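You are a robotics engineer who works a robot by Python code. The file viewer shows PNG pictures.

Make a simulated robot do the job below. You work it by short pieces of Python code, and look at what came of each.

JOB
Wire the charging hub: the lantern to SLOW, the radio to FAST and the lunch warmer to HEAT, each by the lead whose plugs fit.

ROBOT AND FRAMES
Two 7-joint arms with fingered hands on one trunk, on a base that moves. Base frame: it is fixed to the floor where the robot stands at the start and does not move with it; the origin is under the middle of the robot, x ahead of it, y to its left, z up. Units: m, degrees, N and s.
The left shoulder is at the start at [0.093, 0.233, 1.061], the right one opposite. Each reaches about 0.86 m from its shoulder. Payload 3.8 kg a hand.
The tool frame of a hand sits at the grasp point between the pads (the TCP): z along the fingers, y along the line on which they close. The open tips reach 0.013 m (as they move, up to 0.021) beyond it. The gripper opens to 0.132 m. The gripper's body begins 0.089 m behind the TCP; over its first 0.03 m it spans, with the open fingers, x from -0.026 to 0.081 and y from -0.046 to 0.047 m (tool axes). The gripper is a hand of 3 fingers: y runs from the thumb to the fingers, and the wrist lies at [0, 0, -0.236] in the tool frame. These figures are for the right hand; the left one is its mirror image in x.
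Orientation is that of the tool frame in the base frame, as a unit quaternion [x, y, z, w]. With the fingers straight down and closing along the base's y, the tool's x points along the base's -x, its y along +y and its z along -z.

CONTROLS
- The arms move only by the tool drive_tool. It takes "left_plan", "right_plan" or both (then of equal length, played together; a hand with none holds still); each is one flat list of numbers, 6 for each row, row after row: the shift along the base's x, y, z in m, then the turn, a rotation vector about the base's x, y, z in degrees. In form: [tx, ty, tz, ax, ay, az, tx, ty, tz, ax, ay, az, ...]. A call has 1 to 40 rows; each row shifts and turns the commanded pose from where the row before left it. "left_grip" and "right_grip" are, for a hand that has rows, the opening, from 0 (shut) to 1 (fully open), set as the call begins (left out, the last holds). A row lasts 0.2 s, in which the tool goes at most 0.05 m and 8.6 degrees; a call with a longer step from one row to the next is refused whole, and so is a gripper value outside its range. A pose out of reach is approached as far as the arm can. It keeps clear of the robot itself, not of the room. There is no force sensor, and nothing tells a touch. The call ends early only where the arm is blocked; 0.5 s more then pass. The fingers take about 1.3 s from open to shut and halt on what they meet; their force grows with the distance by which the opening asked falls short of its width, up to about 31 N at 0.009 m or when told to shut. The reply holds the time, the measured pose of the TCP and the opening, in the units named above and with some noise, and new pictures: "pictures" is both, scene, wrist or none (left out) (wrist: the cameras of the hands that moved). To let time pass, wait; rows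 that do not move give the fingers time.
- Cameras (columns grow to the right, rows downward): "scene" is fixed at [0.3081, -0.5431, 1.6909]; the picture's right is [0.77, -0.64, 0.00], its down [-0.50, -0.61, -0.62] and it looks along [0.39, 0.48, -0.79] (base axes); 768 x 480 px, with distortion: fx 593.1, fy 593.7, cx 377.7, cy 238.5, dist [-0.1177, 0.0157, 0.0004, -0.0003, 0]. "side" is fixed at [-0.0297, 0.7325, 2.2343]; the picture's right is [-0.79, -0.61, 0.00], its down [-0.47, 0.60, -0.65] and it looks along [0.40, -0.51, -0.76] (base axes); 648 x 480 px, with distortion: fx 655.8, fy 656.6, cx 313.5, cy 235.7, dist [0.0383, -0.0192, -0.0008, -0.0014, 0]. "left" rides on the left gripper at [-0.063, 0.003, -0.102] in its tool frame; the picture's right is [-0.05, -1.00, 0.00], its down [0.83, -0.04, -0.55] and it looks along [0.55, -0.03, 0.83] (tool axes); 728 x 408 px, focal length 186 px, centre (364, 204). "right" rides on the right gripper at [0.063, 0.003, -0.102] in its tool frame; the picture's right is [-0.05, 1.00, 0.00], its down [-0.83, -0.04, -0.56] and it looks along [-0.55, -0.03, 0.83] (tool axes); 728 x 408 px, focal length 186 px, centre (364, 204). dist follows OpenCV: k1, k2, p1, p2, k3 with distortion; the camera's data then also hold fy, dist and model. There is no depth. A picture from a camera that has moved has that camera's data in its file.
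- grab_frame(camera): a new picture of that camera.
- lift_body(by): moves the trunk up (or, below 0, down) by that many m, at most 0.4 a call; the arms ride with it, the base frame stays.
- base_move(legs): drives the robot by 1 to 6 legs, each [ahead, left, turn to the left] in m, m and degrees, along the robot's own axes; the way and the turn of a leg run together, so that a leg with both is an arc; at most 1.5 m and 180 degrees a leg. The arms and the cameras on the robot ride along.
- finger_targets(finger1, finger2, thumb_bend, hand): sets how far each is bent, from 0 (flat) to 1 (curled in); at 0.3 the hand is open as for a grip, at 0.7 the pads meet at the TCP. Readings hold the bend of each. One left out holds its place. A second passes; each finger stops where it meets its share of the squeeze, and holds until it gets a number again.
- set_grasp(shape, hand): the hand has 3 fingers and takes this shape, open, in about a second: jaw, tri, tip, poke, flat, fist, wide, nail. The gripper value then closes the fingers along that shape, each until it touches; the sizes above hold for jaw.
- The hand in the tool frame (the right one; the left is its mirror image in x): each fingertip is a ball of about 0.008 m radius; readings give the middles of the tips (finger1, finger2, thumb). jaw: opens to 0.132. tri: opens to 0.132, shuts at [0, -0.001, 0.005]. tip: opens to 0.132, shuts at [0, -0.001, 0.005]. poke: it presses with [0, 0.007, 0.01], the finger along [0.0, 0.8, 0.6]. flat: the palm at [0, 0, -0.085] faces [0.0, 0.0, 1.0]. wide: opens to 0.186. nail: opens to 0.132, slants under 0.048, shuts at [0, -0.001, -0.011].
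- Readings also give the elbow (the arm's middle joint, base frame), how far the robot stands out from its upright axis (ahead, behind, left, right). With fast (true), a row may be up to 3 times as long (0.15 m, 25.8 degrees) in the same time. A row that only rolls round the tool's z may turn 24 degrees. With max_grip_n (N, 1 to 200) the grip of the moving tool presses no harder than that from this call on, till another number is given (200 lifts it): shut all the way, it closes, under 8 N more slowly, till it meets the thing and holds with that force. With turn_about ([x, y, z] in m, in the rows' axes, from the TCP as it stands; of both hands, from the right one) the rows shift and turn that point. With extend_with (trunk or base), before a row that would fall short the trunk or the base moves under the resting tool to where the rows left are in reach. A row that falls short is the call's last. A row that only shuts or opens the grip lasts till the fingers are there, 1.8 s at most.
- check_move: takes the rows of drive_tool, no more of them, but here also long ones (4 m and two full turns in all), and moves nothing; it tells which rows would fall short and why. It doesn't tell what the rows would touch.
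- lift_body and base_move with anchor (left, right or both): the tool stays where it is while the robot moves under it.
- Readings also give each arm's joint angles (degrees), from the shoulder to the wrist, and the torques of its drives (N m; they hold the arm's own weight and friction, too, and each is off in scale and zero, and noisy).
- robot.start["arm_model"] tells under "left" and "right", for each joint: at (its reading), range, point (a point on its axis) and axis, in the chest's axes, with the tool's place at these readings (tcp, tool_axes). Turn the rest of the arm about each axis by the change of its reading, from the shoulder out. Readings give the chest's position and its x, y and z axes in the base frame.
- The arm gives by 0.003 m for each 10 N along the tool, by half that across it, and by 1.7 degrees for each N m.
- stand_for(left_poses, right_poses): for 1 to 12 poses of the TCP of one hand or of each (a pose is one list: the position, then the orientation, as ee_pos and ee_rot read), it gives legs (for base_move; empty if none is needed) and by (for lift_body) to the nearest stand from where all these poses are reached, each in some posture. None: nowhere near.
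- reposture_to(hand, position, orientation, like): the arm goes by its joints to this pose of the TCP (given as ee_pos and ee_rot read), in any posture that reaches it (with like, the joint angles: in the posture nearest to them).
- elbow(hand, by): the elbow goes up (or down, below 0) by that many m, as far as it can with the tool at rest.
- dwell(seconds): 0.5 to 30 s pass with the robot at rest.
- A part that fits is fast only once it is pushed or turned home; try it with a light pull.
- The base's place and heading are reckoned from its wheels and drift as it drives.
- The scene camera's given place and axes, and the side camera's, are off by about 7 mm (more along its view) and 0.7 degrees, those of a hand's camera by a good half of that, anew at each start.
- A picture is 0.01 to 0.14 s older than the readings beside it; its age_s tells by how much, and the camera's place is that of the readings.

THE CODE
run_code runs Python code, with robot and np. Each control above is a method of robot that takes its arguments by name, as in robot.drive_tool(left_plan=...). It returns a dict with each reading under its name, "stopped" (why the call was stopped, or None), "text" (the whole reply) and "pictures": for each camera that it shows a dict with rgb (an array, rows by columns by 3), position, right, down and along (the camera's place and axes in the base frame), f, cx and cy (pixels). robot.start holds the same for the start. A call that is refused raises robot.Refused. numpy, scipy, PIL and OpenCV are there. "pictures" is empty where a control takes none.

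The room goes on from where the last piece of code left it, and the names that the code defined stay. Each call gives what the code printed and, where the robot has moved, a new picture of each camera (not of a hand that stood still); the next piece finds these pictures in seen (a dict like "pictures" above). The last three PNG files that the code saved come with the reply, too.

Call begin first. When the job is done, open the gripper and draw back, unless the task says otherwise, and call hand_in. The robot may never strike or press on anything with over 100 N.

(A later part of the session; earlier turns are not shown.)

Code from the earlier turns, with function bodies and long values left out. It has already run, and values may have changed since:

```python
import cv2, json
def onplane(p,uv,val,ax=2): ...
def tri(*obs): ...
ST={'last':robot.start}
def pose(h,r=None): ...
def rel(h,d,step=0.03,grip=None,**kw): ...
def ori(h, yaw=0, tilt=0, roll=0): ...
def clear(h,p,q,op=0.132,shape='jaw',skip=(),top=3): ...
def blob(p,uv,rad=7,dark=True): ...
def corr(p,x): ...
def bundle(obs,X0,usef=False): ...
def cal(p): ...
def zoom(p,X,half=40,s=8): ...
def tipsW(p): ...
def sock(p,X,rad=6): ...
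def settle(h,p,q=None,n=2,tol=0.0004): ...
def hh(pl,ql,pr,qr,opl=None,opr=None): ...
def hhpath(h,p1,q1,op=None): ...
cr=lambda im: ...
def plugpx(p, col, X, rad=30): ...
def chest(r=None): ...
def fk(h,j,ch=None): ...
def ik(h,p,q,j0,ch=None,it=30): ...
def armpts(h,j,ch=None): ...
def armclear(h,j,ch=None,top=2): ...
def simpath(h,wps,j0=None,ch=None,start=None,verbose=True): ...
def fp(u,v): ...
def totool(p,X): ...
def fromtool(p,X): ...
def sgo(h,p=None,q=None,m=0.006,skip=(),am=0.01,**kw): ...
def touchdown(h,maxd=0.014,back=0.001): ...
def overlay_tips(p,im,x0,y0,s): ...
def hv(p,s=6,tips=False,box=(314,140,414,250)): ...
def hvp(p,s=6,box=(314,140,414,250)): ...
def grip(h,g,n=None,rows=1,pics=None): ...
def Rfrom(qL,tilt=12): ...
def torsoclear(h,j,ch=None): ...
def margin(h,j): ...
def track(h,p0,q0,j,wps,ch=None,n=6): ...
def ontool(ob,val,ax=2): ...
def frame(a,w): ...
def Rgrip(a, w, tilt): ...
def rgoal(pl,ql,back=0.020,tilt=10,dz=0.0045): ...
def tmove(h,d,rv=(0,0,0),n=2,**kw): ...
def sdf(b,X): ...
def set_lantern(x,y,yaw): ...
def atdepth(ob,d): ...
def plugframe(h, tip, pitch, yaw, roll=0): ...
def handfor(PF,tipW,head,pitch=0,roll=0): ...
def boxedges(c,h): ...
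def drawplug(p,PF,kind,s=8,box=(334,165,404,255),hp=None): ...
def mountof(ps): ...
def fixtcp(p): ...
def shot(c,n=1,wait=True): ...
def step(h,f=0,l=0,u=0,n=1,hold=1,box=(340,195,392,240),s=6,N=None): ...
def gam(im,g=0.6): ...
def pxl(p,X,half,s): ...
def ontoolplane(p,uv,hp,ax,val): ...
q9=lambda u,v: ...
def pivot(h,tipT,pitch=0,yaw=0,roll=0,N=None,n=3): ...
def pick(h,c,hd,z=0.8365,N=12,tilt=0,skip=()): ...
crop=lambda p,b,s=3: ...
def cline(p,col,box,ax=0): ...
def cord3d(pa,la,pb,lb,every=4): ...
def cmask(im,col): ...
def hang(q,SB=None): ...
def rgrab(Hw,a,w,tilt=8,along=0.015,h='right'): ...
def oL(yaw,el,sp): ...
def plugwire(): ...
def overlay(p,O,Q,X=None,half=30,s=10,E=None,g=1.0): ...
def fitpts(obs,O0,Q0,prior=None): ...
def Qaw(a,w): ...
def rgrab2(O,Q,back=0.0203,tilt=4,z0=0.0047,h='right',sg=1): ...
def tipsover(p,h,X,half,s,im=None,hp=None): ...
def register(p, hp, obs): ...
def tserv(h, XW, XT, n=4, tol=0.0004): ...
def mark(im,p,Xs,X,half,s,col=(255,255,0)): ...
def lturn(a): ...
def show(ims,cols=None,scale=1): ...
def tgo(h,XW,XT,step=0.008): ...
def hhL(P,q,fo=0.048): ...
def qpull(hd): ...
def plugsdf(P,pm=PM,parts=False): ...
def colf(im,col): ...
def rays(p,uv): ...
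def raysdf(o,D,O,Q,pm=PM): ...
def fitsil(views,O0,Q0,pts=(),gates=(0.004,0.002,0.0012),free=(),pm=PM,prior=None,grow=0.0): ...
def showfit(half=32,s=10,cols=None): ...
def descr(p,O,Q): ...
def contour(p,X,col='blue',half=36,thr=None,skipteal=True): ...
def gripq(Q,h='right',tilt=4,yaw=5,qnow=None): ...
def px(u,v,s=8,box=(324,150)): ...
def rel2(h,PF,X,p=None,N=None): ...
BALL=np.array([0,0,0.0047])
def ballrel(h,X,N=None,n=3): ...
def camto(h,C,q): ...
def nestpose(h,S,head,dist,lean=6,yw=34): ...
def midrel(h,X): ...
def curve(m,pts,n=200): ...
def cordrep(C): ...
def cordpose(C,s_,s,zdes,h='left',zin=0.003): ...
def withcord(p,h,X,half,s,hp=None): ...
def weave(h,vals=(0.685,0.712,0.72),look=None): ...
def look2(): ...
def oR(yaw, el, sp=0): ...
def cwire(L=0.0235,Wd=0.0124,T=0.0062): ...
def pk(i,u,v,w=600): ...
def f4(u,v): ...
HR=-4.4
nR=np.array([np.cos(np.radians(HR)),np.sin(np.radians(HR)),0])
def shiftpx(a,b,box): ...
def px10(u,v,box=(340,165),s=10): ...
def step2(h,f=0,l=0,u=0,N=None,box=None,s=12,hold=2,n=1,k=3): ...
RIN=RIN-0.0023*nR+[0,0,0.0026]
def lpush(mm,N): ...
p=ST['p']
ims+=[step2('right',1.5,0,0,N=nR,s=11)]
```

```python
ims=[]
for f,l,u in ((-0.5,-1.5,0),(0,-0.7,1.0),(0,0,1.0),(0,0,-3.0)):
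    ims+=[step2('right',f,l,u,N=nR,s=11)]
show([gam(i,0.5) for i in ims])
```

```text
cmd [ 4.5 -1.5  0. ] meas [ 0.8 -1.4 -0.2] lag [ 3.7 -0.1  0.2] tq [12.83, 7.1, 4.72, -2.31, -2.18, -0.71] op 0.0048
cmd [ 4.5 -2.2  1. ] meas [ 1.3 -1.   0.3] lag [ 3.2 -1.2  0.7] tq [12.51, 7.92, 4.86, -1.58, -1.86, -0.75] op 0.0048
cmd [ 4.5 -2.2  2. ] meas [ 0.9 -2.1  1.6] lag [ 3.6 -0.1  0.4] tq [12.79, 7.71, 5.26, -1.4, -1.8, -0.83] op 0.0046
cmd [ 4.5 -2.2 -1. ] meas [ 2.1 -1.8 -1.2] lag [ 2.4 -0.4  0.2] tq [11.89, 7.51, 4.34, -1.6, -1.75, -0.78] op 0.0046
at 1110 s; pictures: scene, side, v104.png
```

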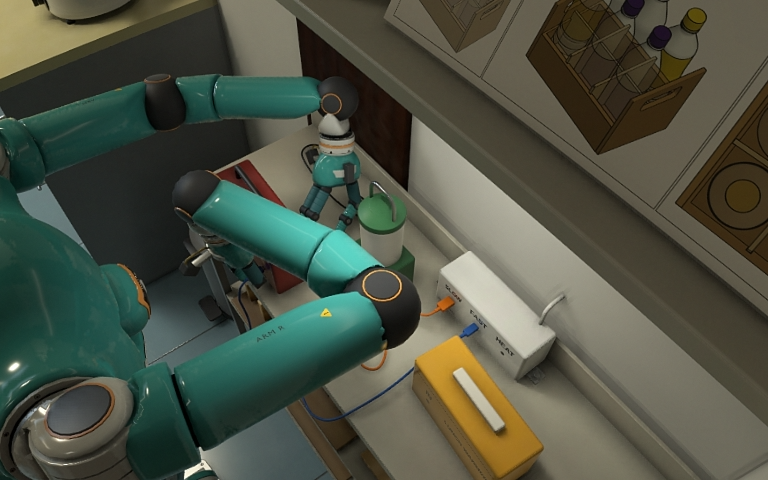

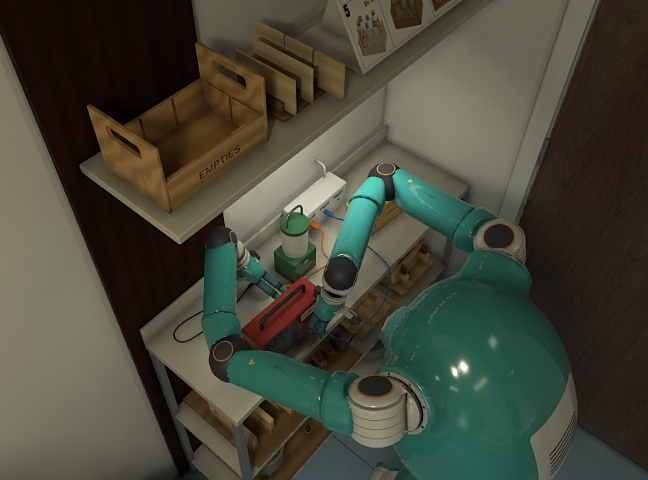

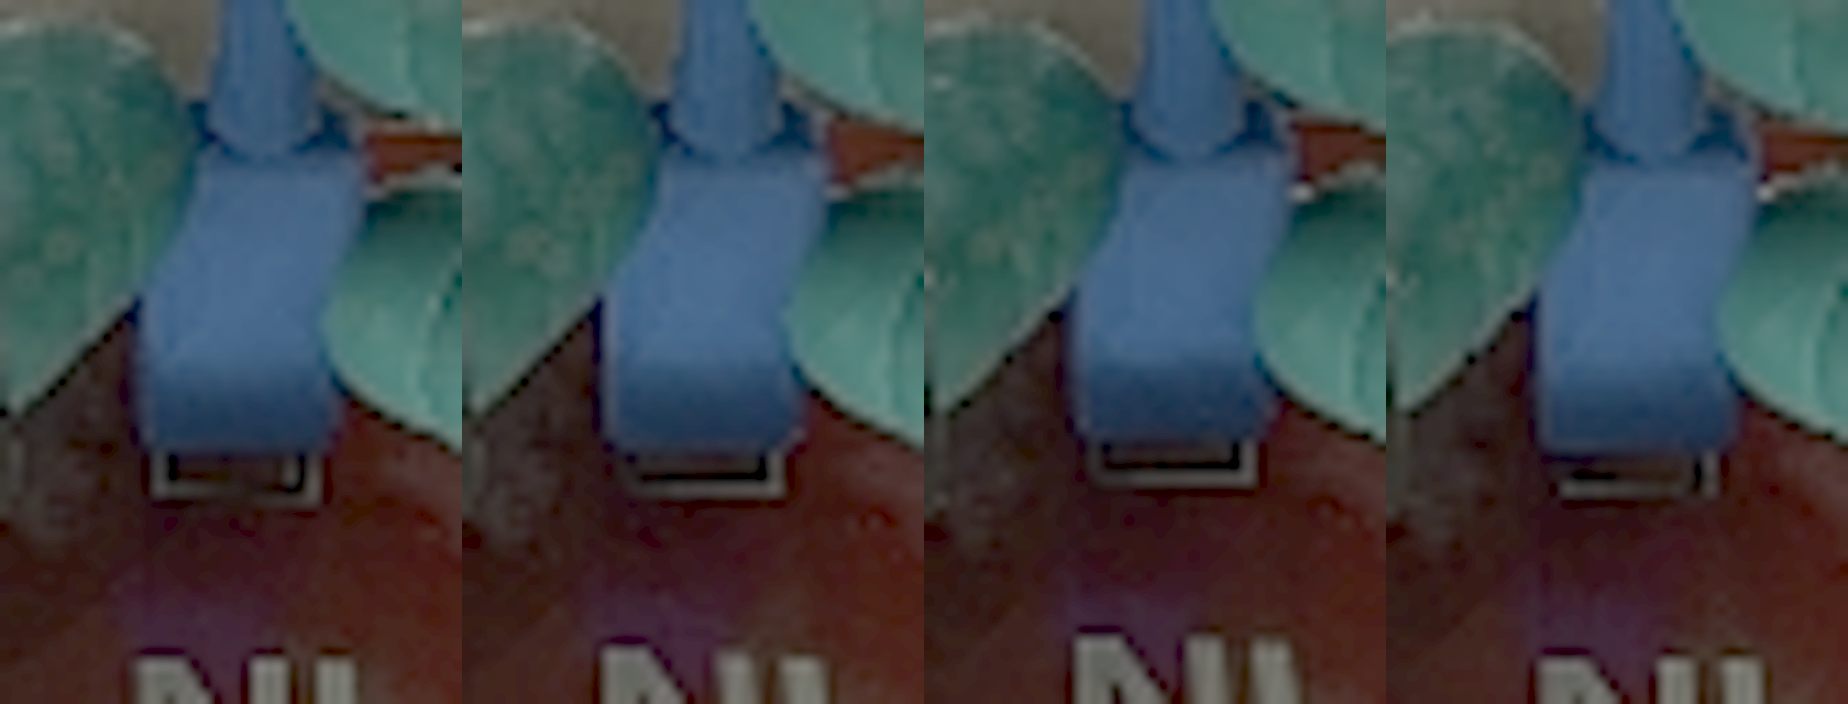

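```python
ims=[]
lpush(1.5,nR)
for f,l,u in ((2,0,0),(0.5,0,-1.0),(0.5,-0.8,1.0),(0.5,0.8,1.0)):
    ims+=[step2('right',f,l,u,N=nR,s=11)]
lpush(0,nR)
show([gam(i,0.5) for i in ims])
```

```text
left [14.27, 3.45, 5.57, 1.91, 1.26, -1.11] [[-0.0119, 0.0689, 0.0067], [0.0122, 0.0718, 0.006]]
cmd [ 6.5 -2.2 -1. ] meas [ 2.7 -2.2 -1.8] lag [3.8 0.  0.8] tq [12.64, 9.28, 4.63, -2.7, -2.28, -0.91] op 0.0046
cmd [ 7.  -2.2 -2. ] meas [ 0.7 -2.8 -1.8] lag [ 6.3  0.6 -0.2] tq [12.7, 8.46, 4.81, -2.73, -2.75, -0.77] op 0.0047
cmd [ 7.5 -3.  -1. ] meas [ 1.  -3.2 -1.6] lag [6.5 0.2 0.6] tq [12.48, 9.52, 4.43, -3.25, -2.77, -1.0] op 0.0047
cmd [ 8.  -2.2  0. ] meas [ 3.2 -1.7  0.5] lag [ 4.8 -0.5 -0.5] tq [13.82, 9.38, 5.49, -3.9, -3.5, -0.95] op 0.0047
left [15.33, 2.82, 5.84, 1.78, 1.37, -0.98] [[-0.0121, 0.0682, 0.0066], [0.0122, 0.0718, 0.006]]
at 1114 s; pictures: scene, side, v105.png
```

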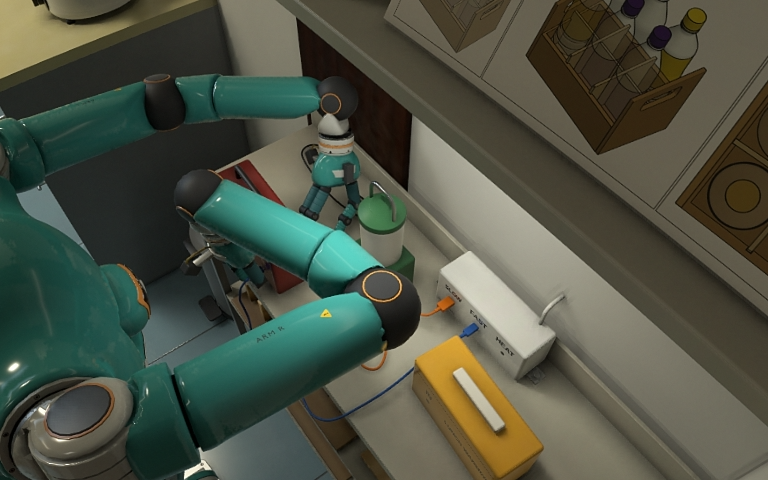

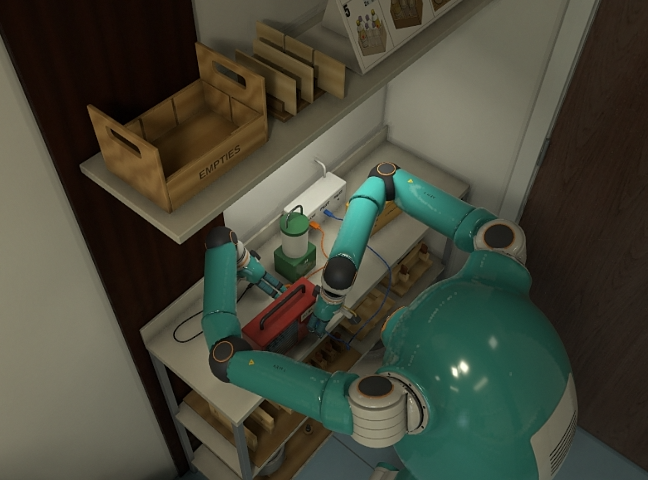

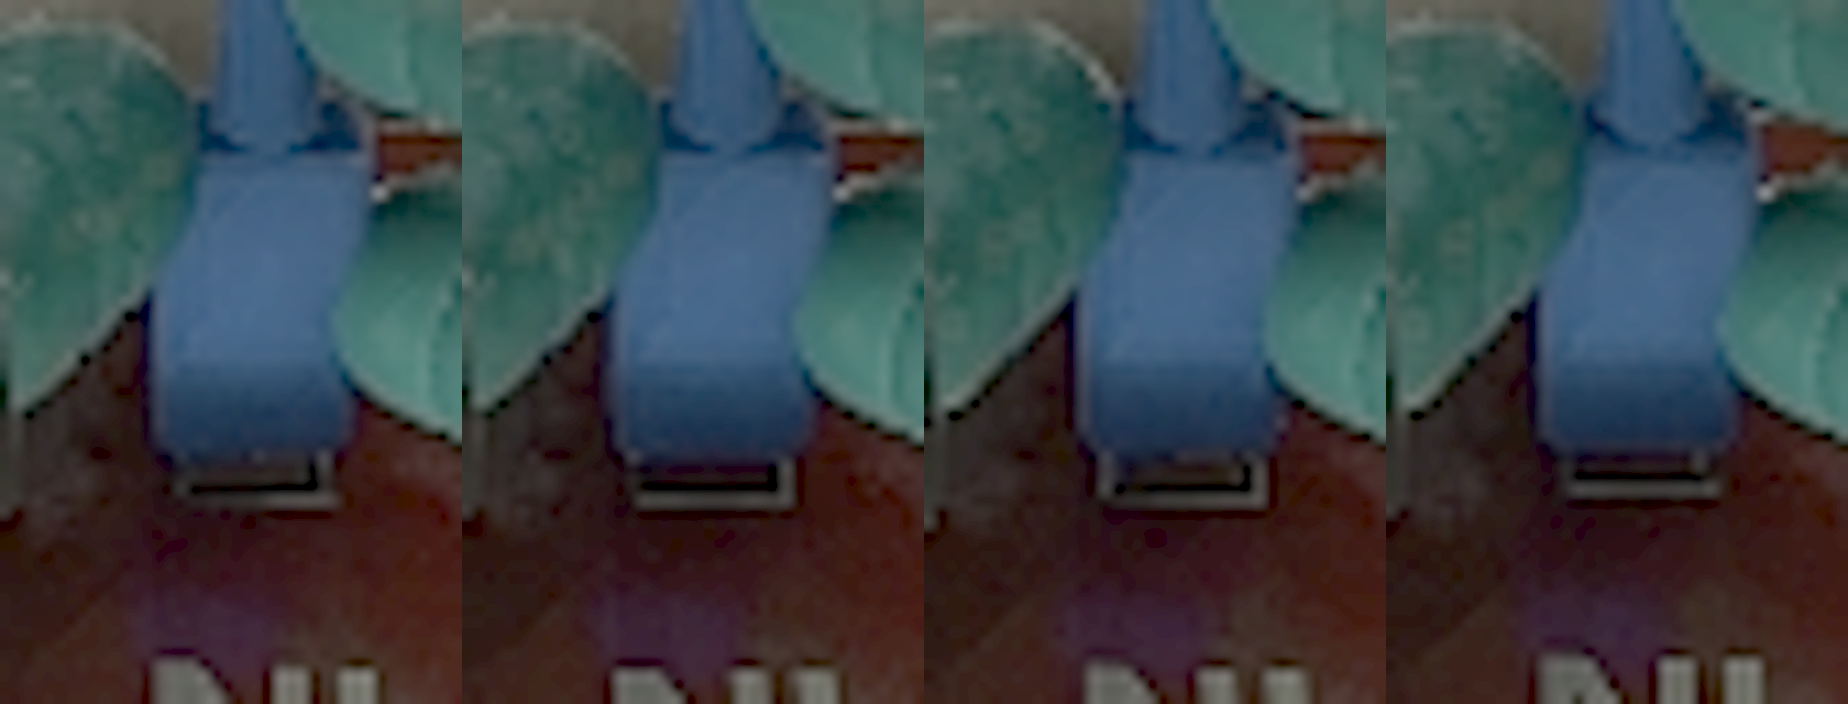

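```python
step('right',-2.5,0,0,N=nR); lpush(-2.5,nR); step('right',-2.5,0,0,N=nR); lpush(-1,nR); step('right',-1,0,0,N=nR)
grip('right',0.2,12); V=[shot('right',3)]
step('right',-4,0,0,N=nR,n=2)
rel('right',[0,0,0.03],step=0.008); V.append(shot('right',3))
rel('right',[-0.005,0,0.02],step=0.008)
q=ori('right',70,5); P=camto('right',(0.512,-0.03,1.10),q); print(P,clear('right',P,q,0.028))
show([gam(zoom(x,RIN-0.012*nR,30,11)[0],0.6) for x in V])
```

```text
cmd [ 5.5 -2.2  0. ] meas [ 3.1 -1.7  0.4] lag [ 2.4 -0.5 -0.4] tq [12.95, 8.44, 4.88, -3.26, -3.13, -0.86] op 0.0047
left [16.21, 2.73, 5.95, 0.95, 0.9, -0.57] [[-0.0117, 0.0685, 0.0066], [0.0124, 0.0725, 0.0052]]
cmd [ 3.  -2.2  0. ] meas [ 1.9 -1.2 -0.7] lag [ 1.1 -1.   0.7] tq [12.45, 5.69, 4.92, -0.81, -1.65, -0.52] op 0.0047
left [16.27, 4.8, 6.59, 1.13, 0.64, -0.47] [[-0.0121, 0.0698, 0.0074], [0.0121, 0.0729, 0.0063]]
cmd [ 2.  -2.2  0. ] meas [ 2.5 -2.1  1.4] lag [-0.5 -0.1 -1.4] tq [12.27, 5.06, 5.1, -0.39, -1.31, -0.4] op 0.0047
grip 0.0268 [[0.0121, 0.0222, 0.005], [-0.0123, 0.0206, 0.0054], [-0.0002, -0.0218, 0.0032]] [0.62, 0.62, 0.62]
cmd [-2.  -2.2  0. ] meas [-1.4 -1.5  0.8] lag [-0.6 -0.7 -0.8] tq [11.7, 3.27, 4.83, 1.5, -0.32, -0.15] op 0.0268
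[0.5393 0.0363 1.0039] [(0.0059, 'rhandle'), (0.0438, 'radio'), (0.086, 'shelf')]
at 1122 s; pictures: scene, right, side, v106.png
```

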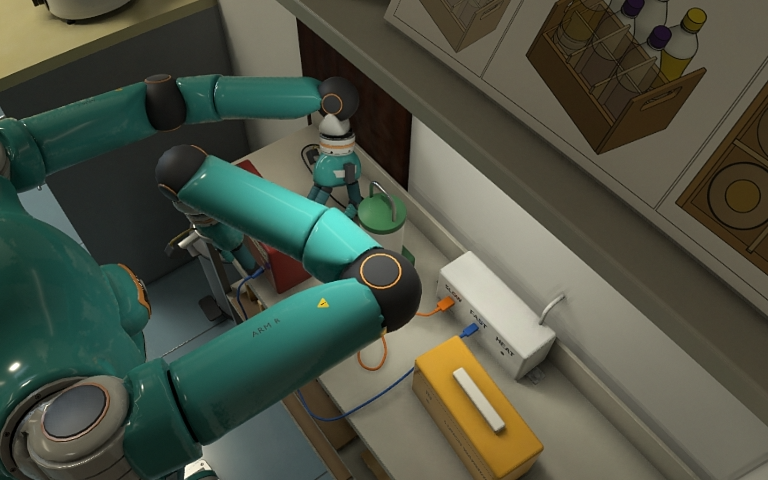

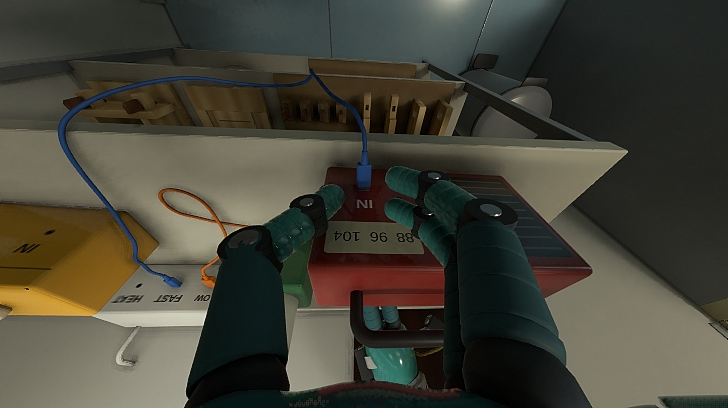

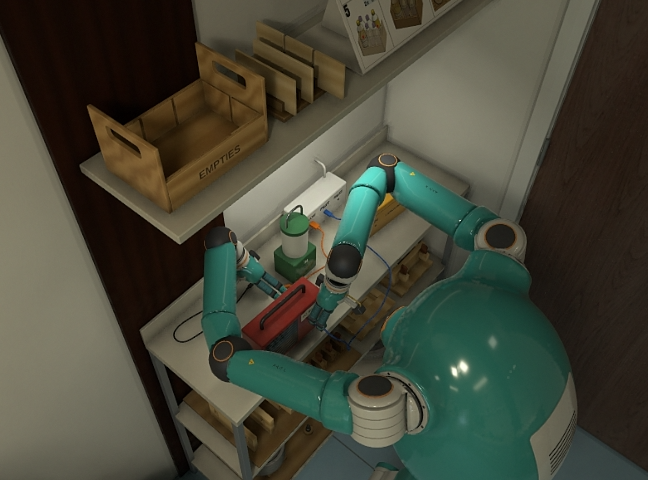

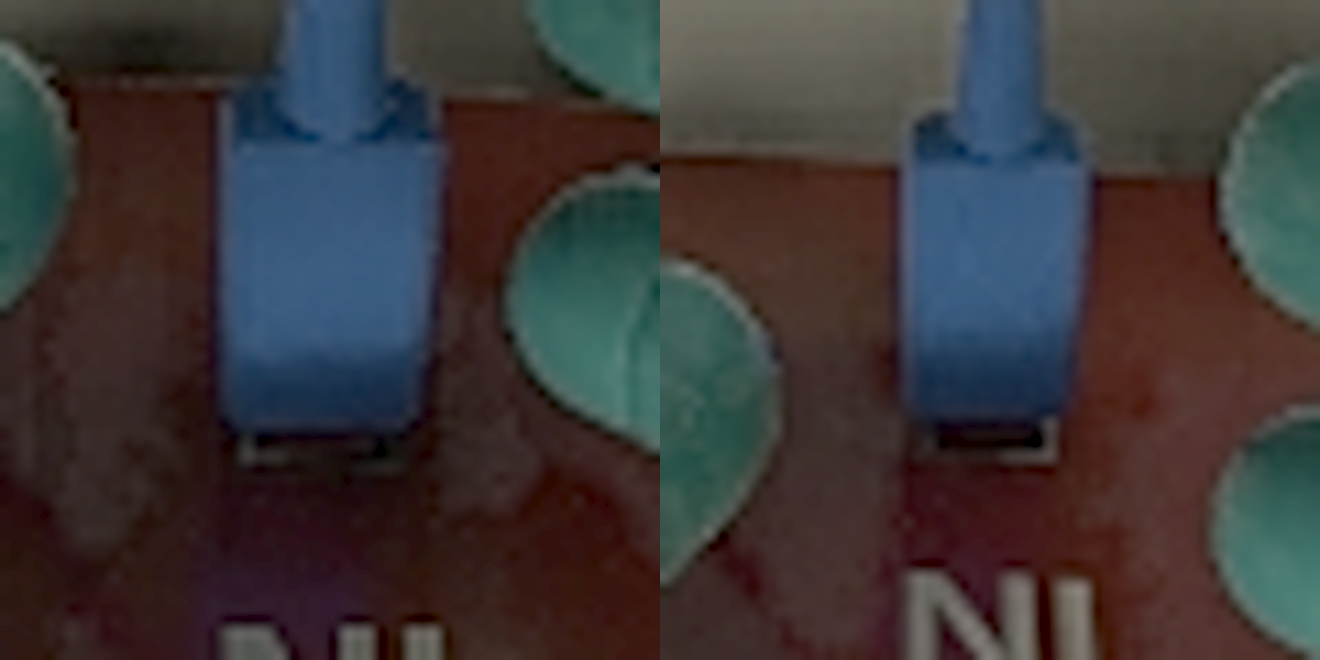

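```python
V.append(shot('right',3))
sgo('right',(0.48,-0.04,0.95),ori('right',20,10),step=0.015); V.append(shot('right',3))
q=ori('right',85,40); P=camto('right',(0.505,-0.165,0.905),q); print(P,clear('right',P,q,0.08),simpath('right',[(P,q)],verbose=False))
sgo('right',P+[-0.02,-0.01,0.05],q,step=0.015,grip=0.6)
sgo('right',P,q,step=0.012); ps=shot('right',4)
show([gam(zoom(ps,RIN-0.015*nR,30,14)[0],0.6)])
```

```text
goto err right [-0.0012  0.0024 -0.0024] 0.3290100834715669
[ 0.5179 -0.0519  0.8674] [(0.0204, 'radio'), (0.0324, 'table'), (0.0541, 'lbase')] (array([ 78.1159,  72.4478, -66.1022, 132.1954,  84.032 , -43.9101,
       -99.6974]), np.float64(9.788411831159635e-05), (0.107, 'rwall'))
goto err right [0.0023 0.0016 0.0012] 0.5537277749419983
at 1130 s; pictures: scene, right, side, v107.png
```

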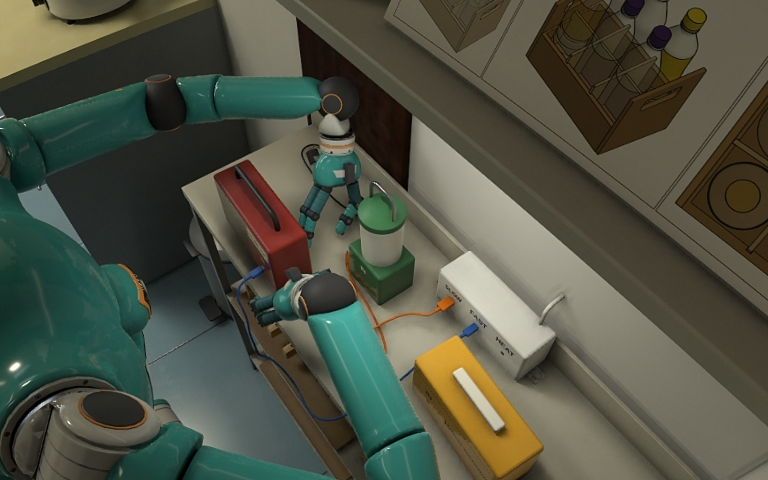

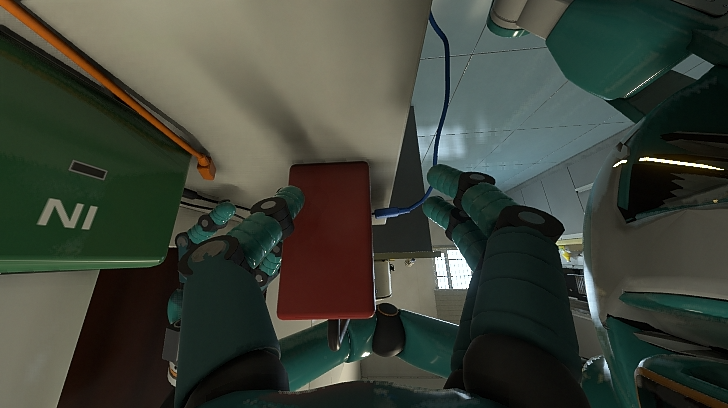

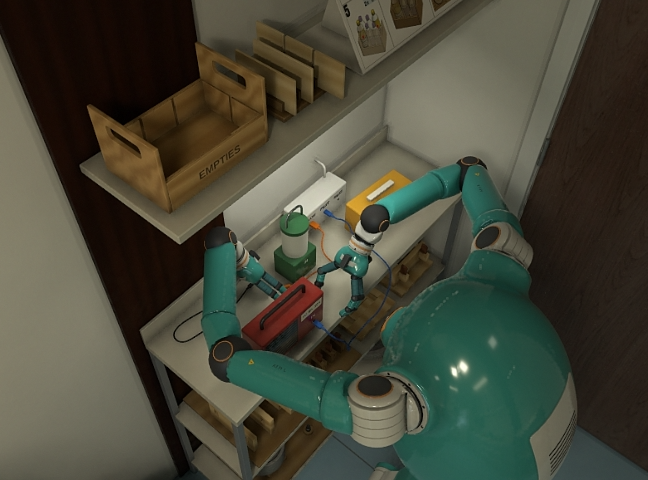

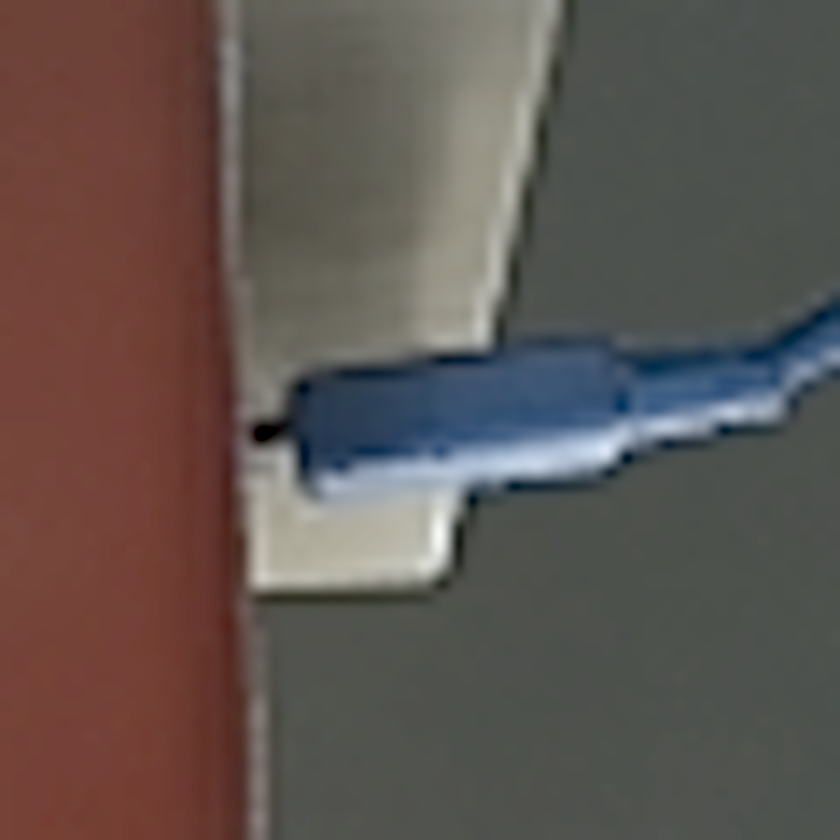

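```python
X0=RIN-0.015*nR
Zs=zoom(ps,X0,30,14); Z=[zoom(x,X0,24,10) for x in V]
show([gam(z[0],0.6) for z in Z])
```

```text
at 1130 s; pictures: v108.png
```

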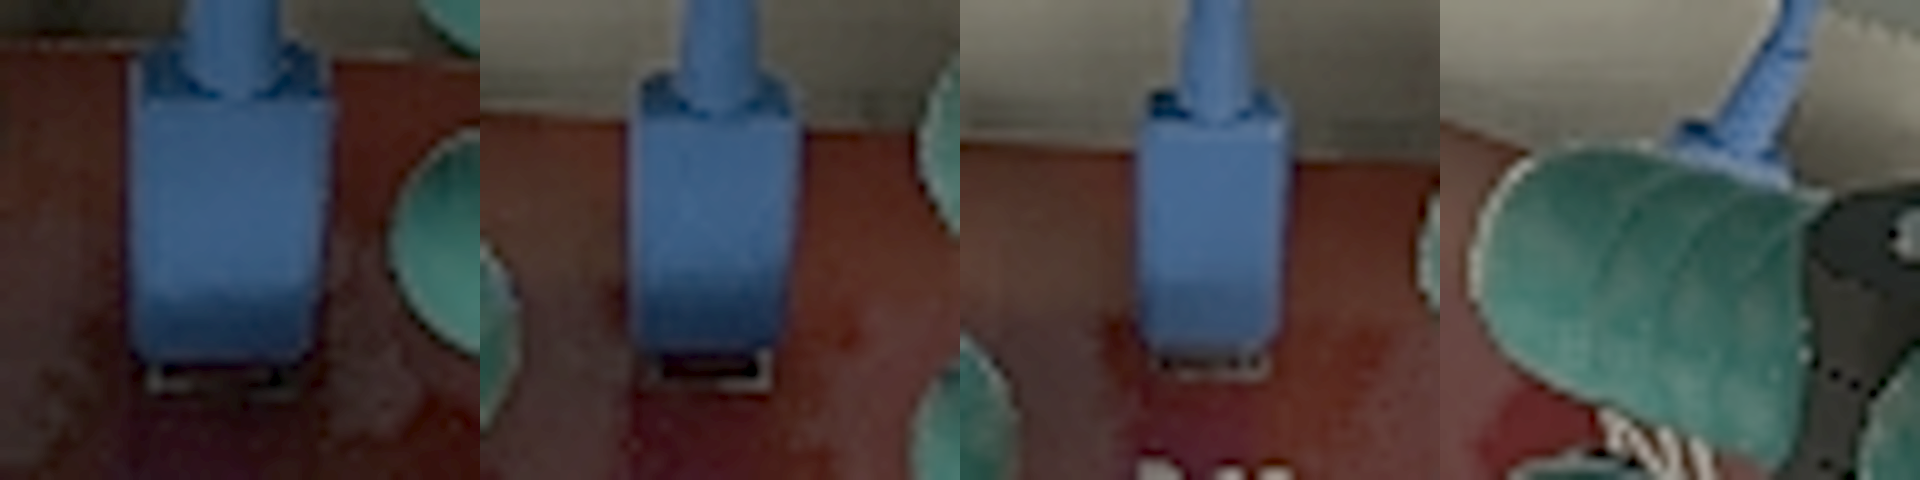

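```python
m=[z[1] for z in Z]
# back face centre
bc=tri(pk(0,234,72,480),pk(1,718,96,480),pk(2,1216,107,480),Zs[1](620,402)); print(bc)
fc=tri(pk(0,222,360,480),pk(1,708,355,480),pk(2,1208,354,480),Zs[1](305,482)); print(fc)
print(tri(pk(0,234,72,480),pk(1,718,96,480),pk(2,1216,107,480)))
show([gam(cv2.resize(V[2]['rgb'][120:320,280:620],None,fx=5,fy=5,interpolation=cv2.INTER_CUBIC),0.6)])
```

```text
(array([0.4929, 0.0219, 0.859 ]), [[0.8, 0.7], [0.4, 0.3], [-0.8, 0.0], [0.5, -0.5]])
(array([0.5161, 0.0212, 0.8637]), [[0.5, 0.9], [0.5, 0.6], [-0.7, -0.6], [0.3, -0.5]])
(array([0.4947, 0.0219, 0.856 ]), [[0.6, -0.1], [0.4, 0.1], [-0.8, 0.0]])
at 1130 s; pictures: v109.png
```

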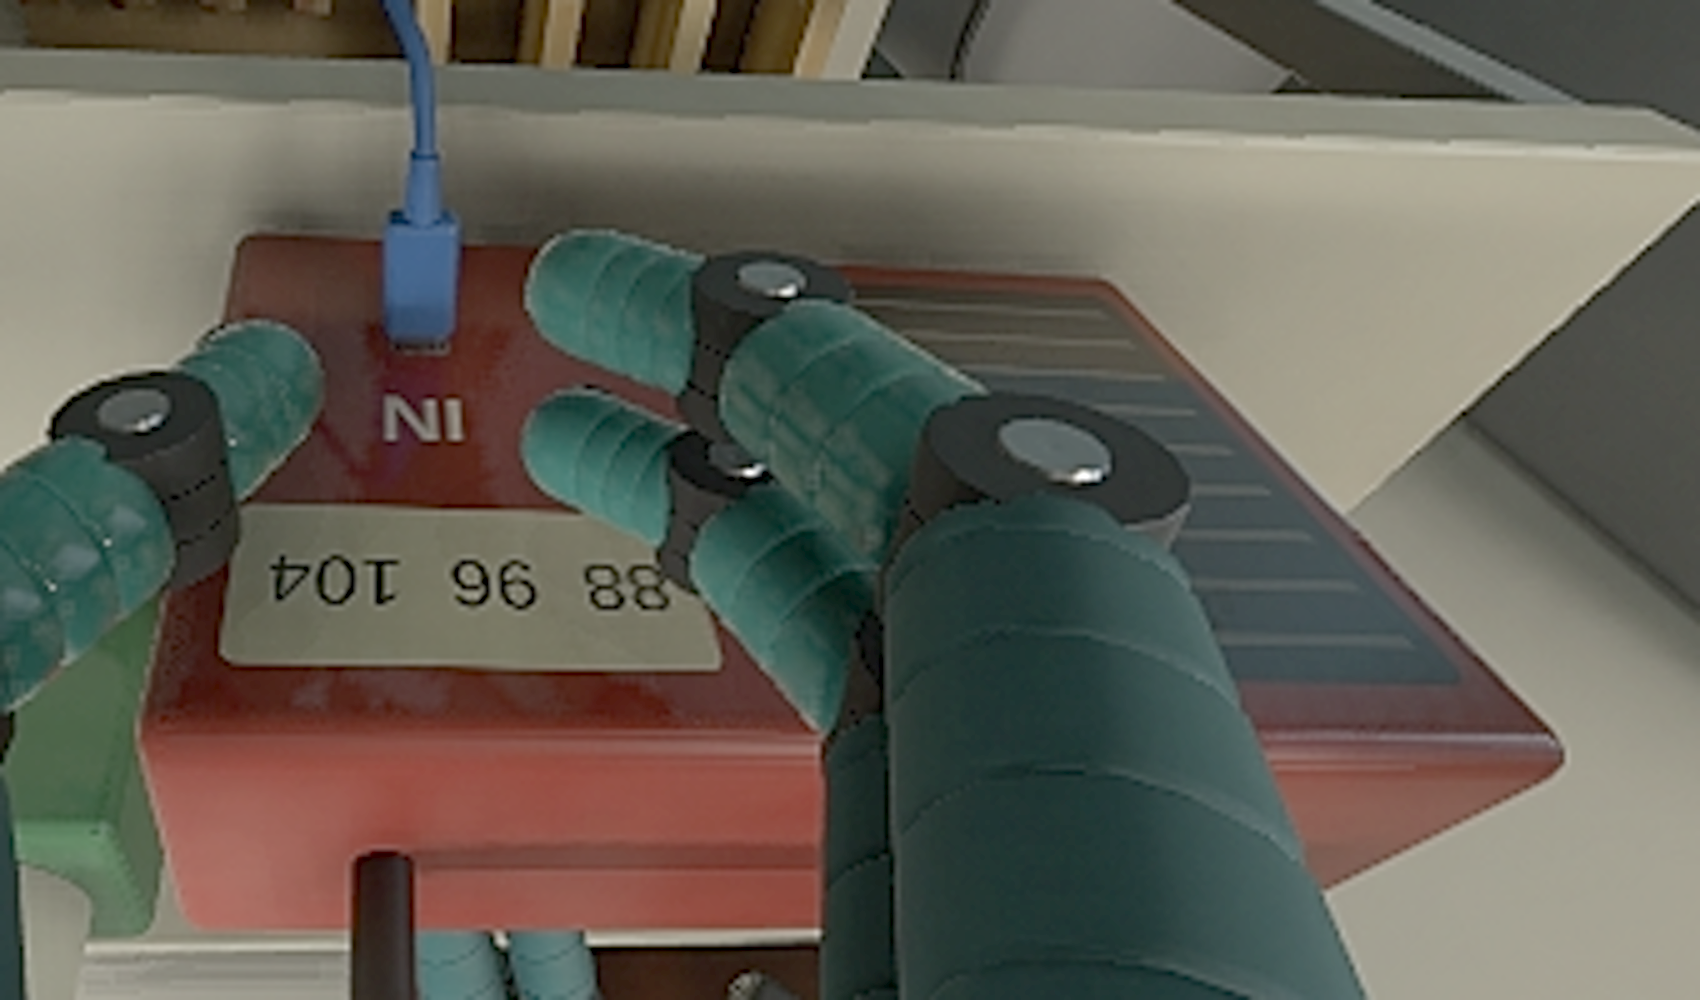

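```python
pc=cal(V[2]); f5=lambda u,v:(280+(u+.5)/5-.5,120+(v+.5)/5-.5)
for a_,b_ in (((250,237),(1100,278)),((240,666),(715,671)),((160,738),(1540,752))):
    A_=onplane(pc,f5(*a_),0.85); B_=onplane(pc,f5(*b_),0.85); d=B_-A_; print(np.degrees(np.arctan2(d[1],d[0]))-90)
BC=bc[0]
q=ori('right',HR+5,8,1); P=BC+0.003*nR+[0,0,0.0002]-q.apply(BALL)
sgo('right',(0.49,-0.06,0.93),ori('right',60,25),step=0.015)
sgo('right',P+[-0.012,0,0.06],q,step=0.015,grip=0.16)
sgo('right',P+[-0.004,0,0.012],q,step=0.01,m=0.003)
tgo('right',BC+0.003*nR+[0,0,0.0002],BALL,step=0.004)
p=tserv('right',BC+0.003*nR+[0,0,0.0002],BALL+[0,0.0003,0],n=3,tol=0.0006); p=shot('right',3)
show([gam(hv(p,11,box=(335,170,400,246)),0.6)])
```

```text
-3.8588914654792177
-3.5467558825947094
-4.166333670720206
at [0.0007 0.     0.004 ]
at 1141 s; pictures: scene, right, side, v110.png
```

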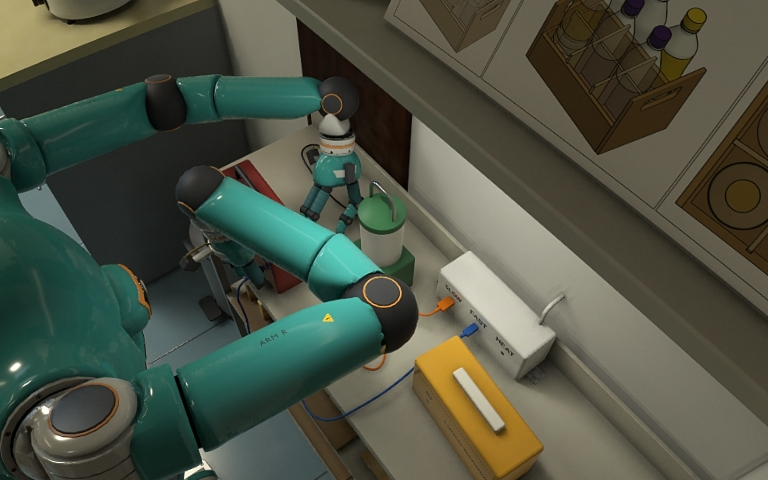

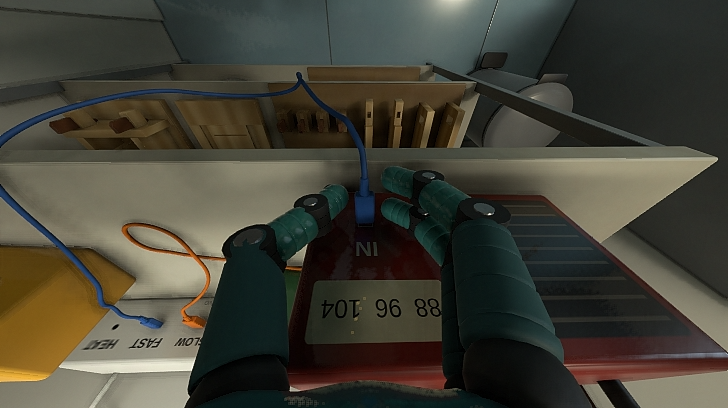

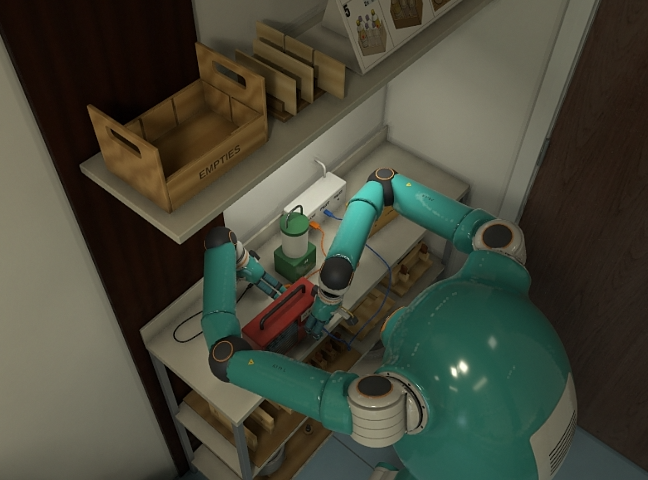

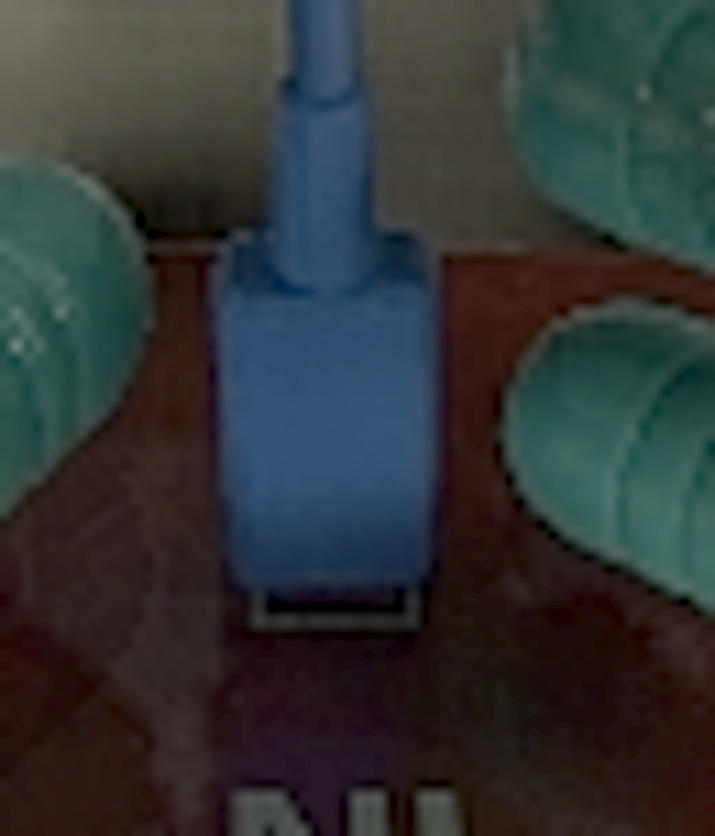

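```python
step('right',0.8,0.8,0,N=nR)
grip('right',0,6); grip('right',0,12)
CMD={'d':np.zeros(3),'p0':pose('right')[0]}
ims=[step2('right',0,0,0,N=nR,s=11)]; print(ballrel('right',RIN,nR))
ims+=[step2('right',1.0,0,1.8,N=nR,s=11)]; lpush(2,nR); print(ballrel('right',RIN,nR))
ims+=[step2('right',1.5,0,0,N=nR,s=11)]
ims+=[step2('right',1.5,0,0,N=nR,s=11)]; print(ballrel('right',RIN,nR))
show([gam(i,0.5) for i in ims])
```

```text
cmd [-1.2 -1.4  0. ] meas [ 4.2  0.7 -2.8] lag [-5.4 -2.1  2.8] tq [12.01, 4.28, 4.81, 1.53, -0.19, -0.13] op 0.0208
grip 0.0062 [[0.0116, 0.0095, 0.0048], [-0.012, 0.0115, 0.0054], [-0.0007, -0.0131, 0.004]] [0.69, 0.67, 0.68]
grip 0.0061 [[0.0116, 0.0095, 0.0048], [-0.0125, 0.012, 0.0057], [0.0006, -0.0129, 0.0038]] [0.69, 0.67, 0.68]
cmd [0. 0. 0.] meas [0. 0. 0.] lag [0. 0. 0.] tq [11.6, 4.06, 4.47, 1.24, -0.38, -0.14] op 0.0061
[-25.2  -1.   -3.2]
cmd [1.  0.  1.8] meas [-0.5 -0.   2.5] lag [ 1.5  0.  -0.7] tq [12.34, 5.52, 5.39, 0.19, -1.14, -0.21] op 0.0061
left [16.46, 2.36, 6.51, 1.11, 1.41, -0.54] [[-0.0123, 0.0695, 0.0071], [0.0117, 0.0728, 0.006]]
[-24.    0.   -1.5]
cmd [2.5 0.  1.8] meas [-0.3 -0.2  2.7] lag [ 2.8  0.2 -0.9] tq [12.61, 6.34, 5.52, -0.4, -1.51, -0.41] op 0.0061
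cmd [4.  0.  1.8] meas [ 1.2 -0.8  1. ] lag [2.8 0.8 0.8] tq [13.29, 7.55, 5.46, -1.31, -2.35, -0.46] op 0.0061
[-23.2  -0.7  -2.1]
at 1150 s; pictures: scene, right, side, v111.png
```

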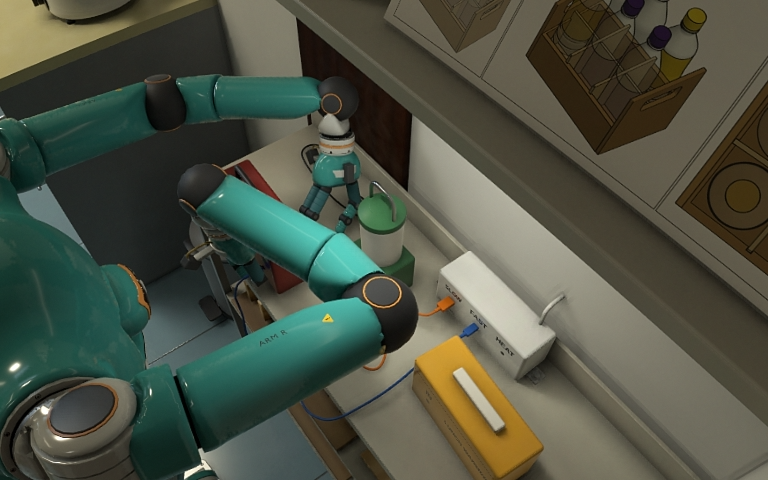

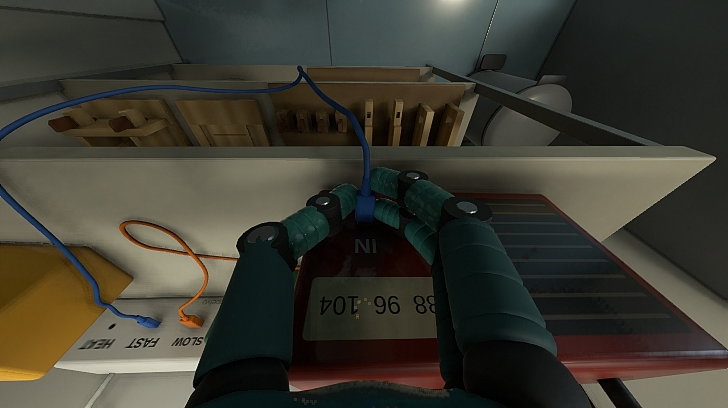

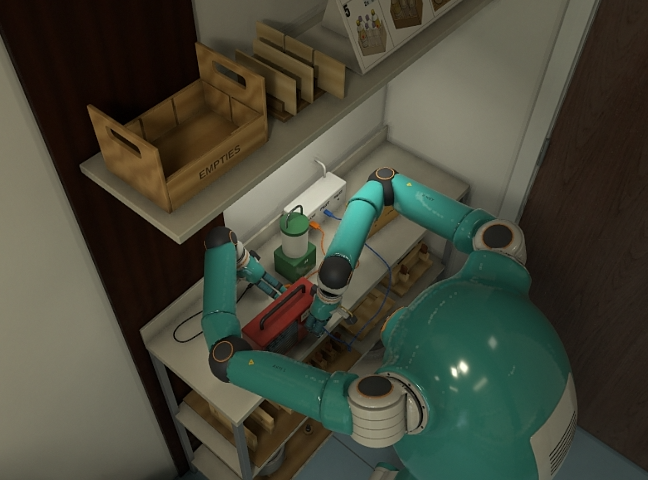

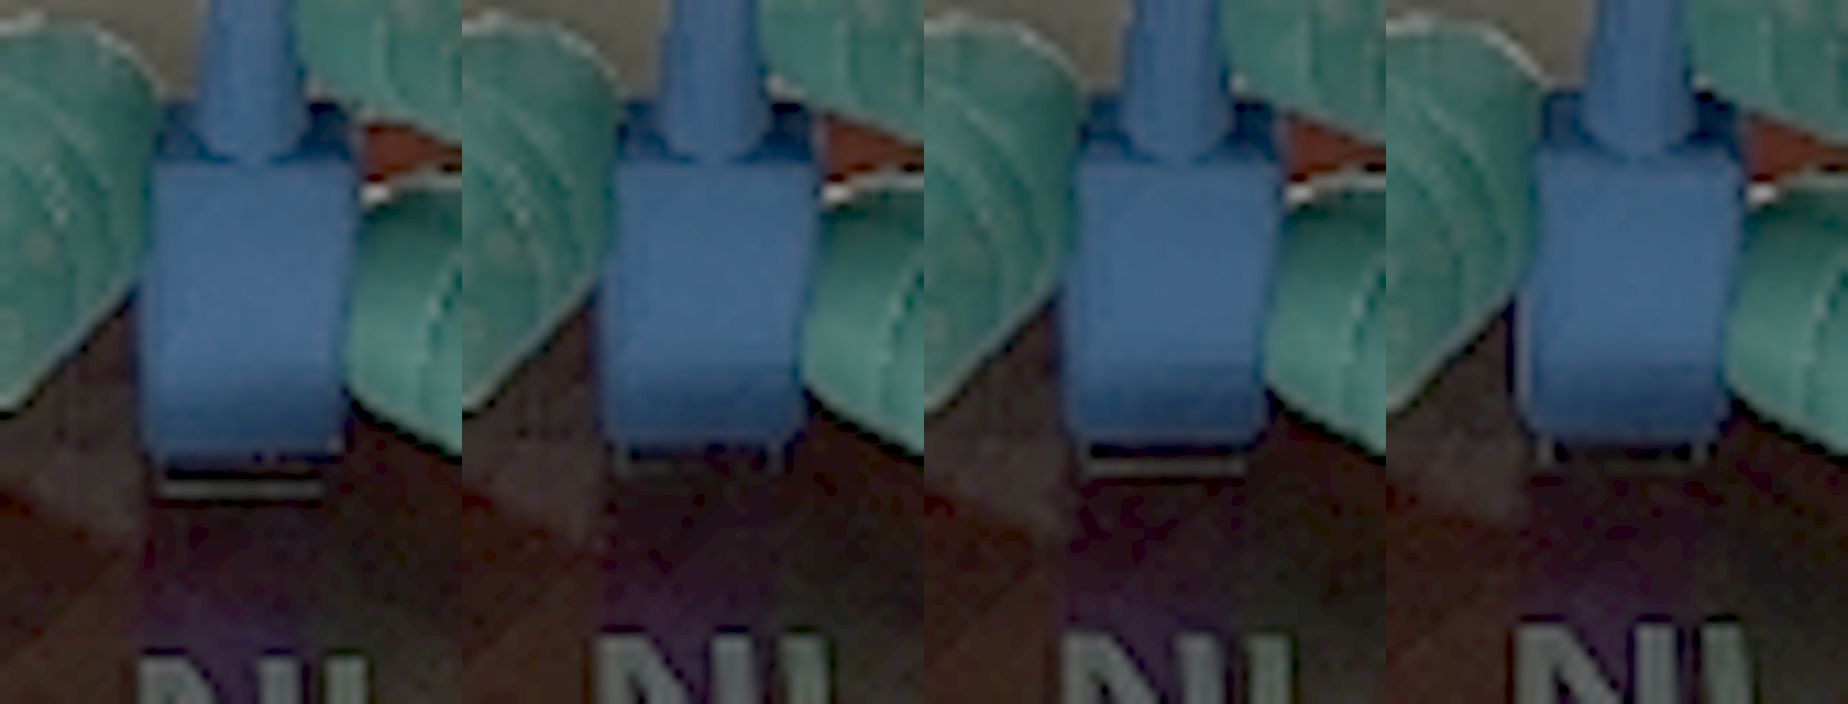

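```python
ims=[]
for f,l,u in ((0.5,0,1.2),(1.0,0,0),(0.5,0.8,0.5),(1.0,-0.8,0)):
    ims+=[step2('right',f,l,u,N=nR,s=11)]; print(ballrel('right',RIN,nR))
lpush(0,nR)
show([gam(i,0.5) for i in ims])
```

```text
cmd [4.5 0.  3. ] meas [ 1.3 -0.6  1.3] lag [3.2 0.6 1.7] tq [13.01, 7.72, 5.51, -1.19, -2.43, -0.5] op 0.0061
[-23.1  -0.5  -1.8]
cmd [5.5 0.  3. ] meas [ 1.6 -0.6  1.5] lag [3.9 0.6 1.5] tq [13.42, 8.26, 5.74, -2.21, -2.8, -0.52] op 0.0061
[-21.7  -0.7  -0.7]
cmd [6.  0.8 3.5] meas [1.3 1.8 2.9] lag [ 4.7 -1.   0.6] tq [13.95, 7.58, 6.21, -2.53, -3.19, -0.48] op 0.0061
[-22.5  -0.3  -0.2]
cmd [7.  0.  3.5] meas [ 2.5 -1.3  3. ] lag [4.5 1.3 0.5] tq [13.58, 8.45, 5.79, -2.5, -3.11, -0.61] op 0.0061
[-22.8  -0.1  -0.5]
left [16.19, 2.38, 6.38, 1.58, 1.44, -0.54] [[-0.0121, 0.0686, 0.0069], [0.012, 0.0725, 0.0064]]
at 1156 s; pictures: scene, side, v112.png
```

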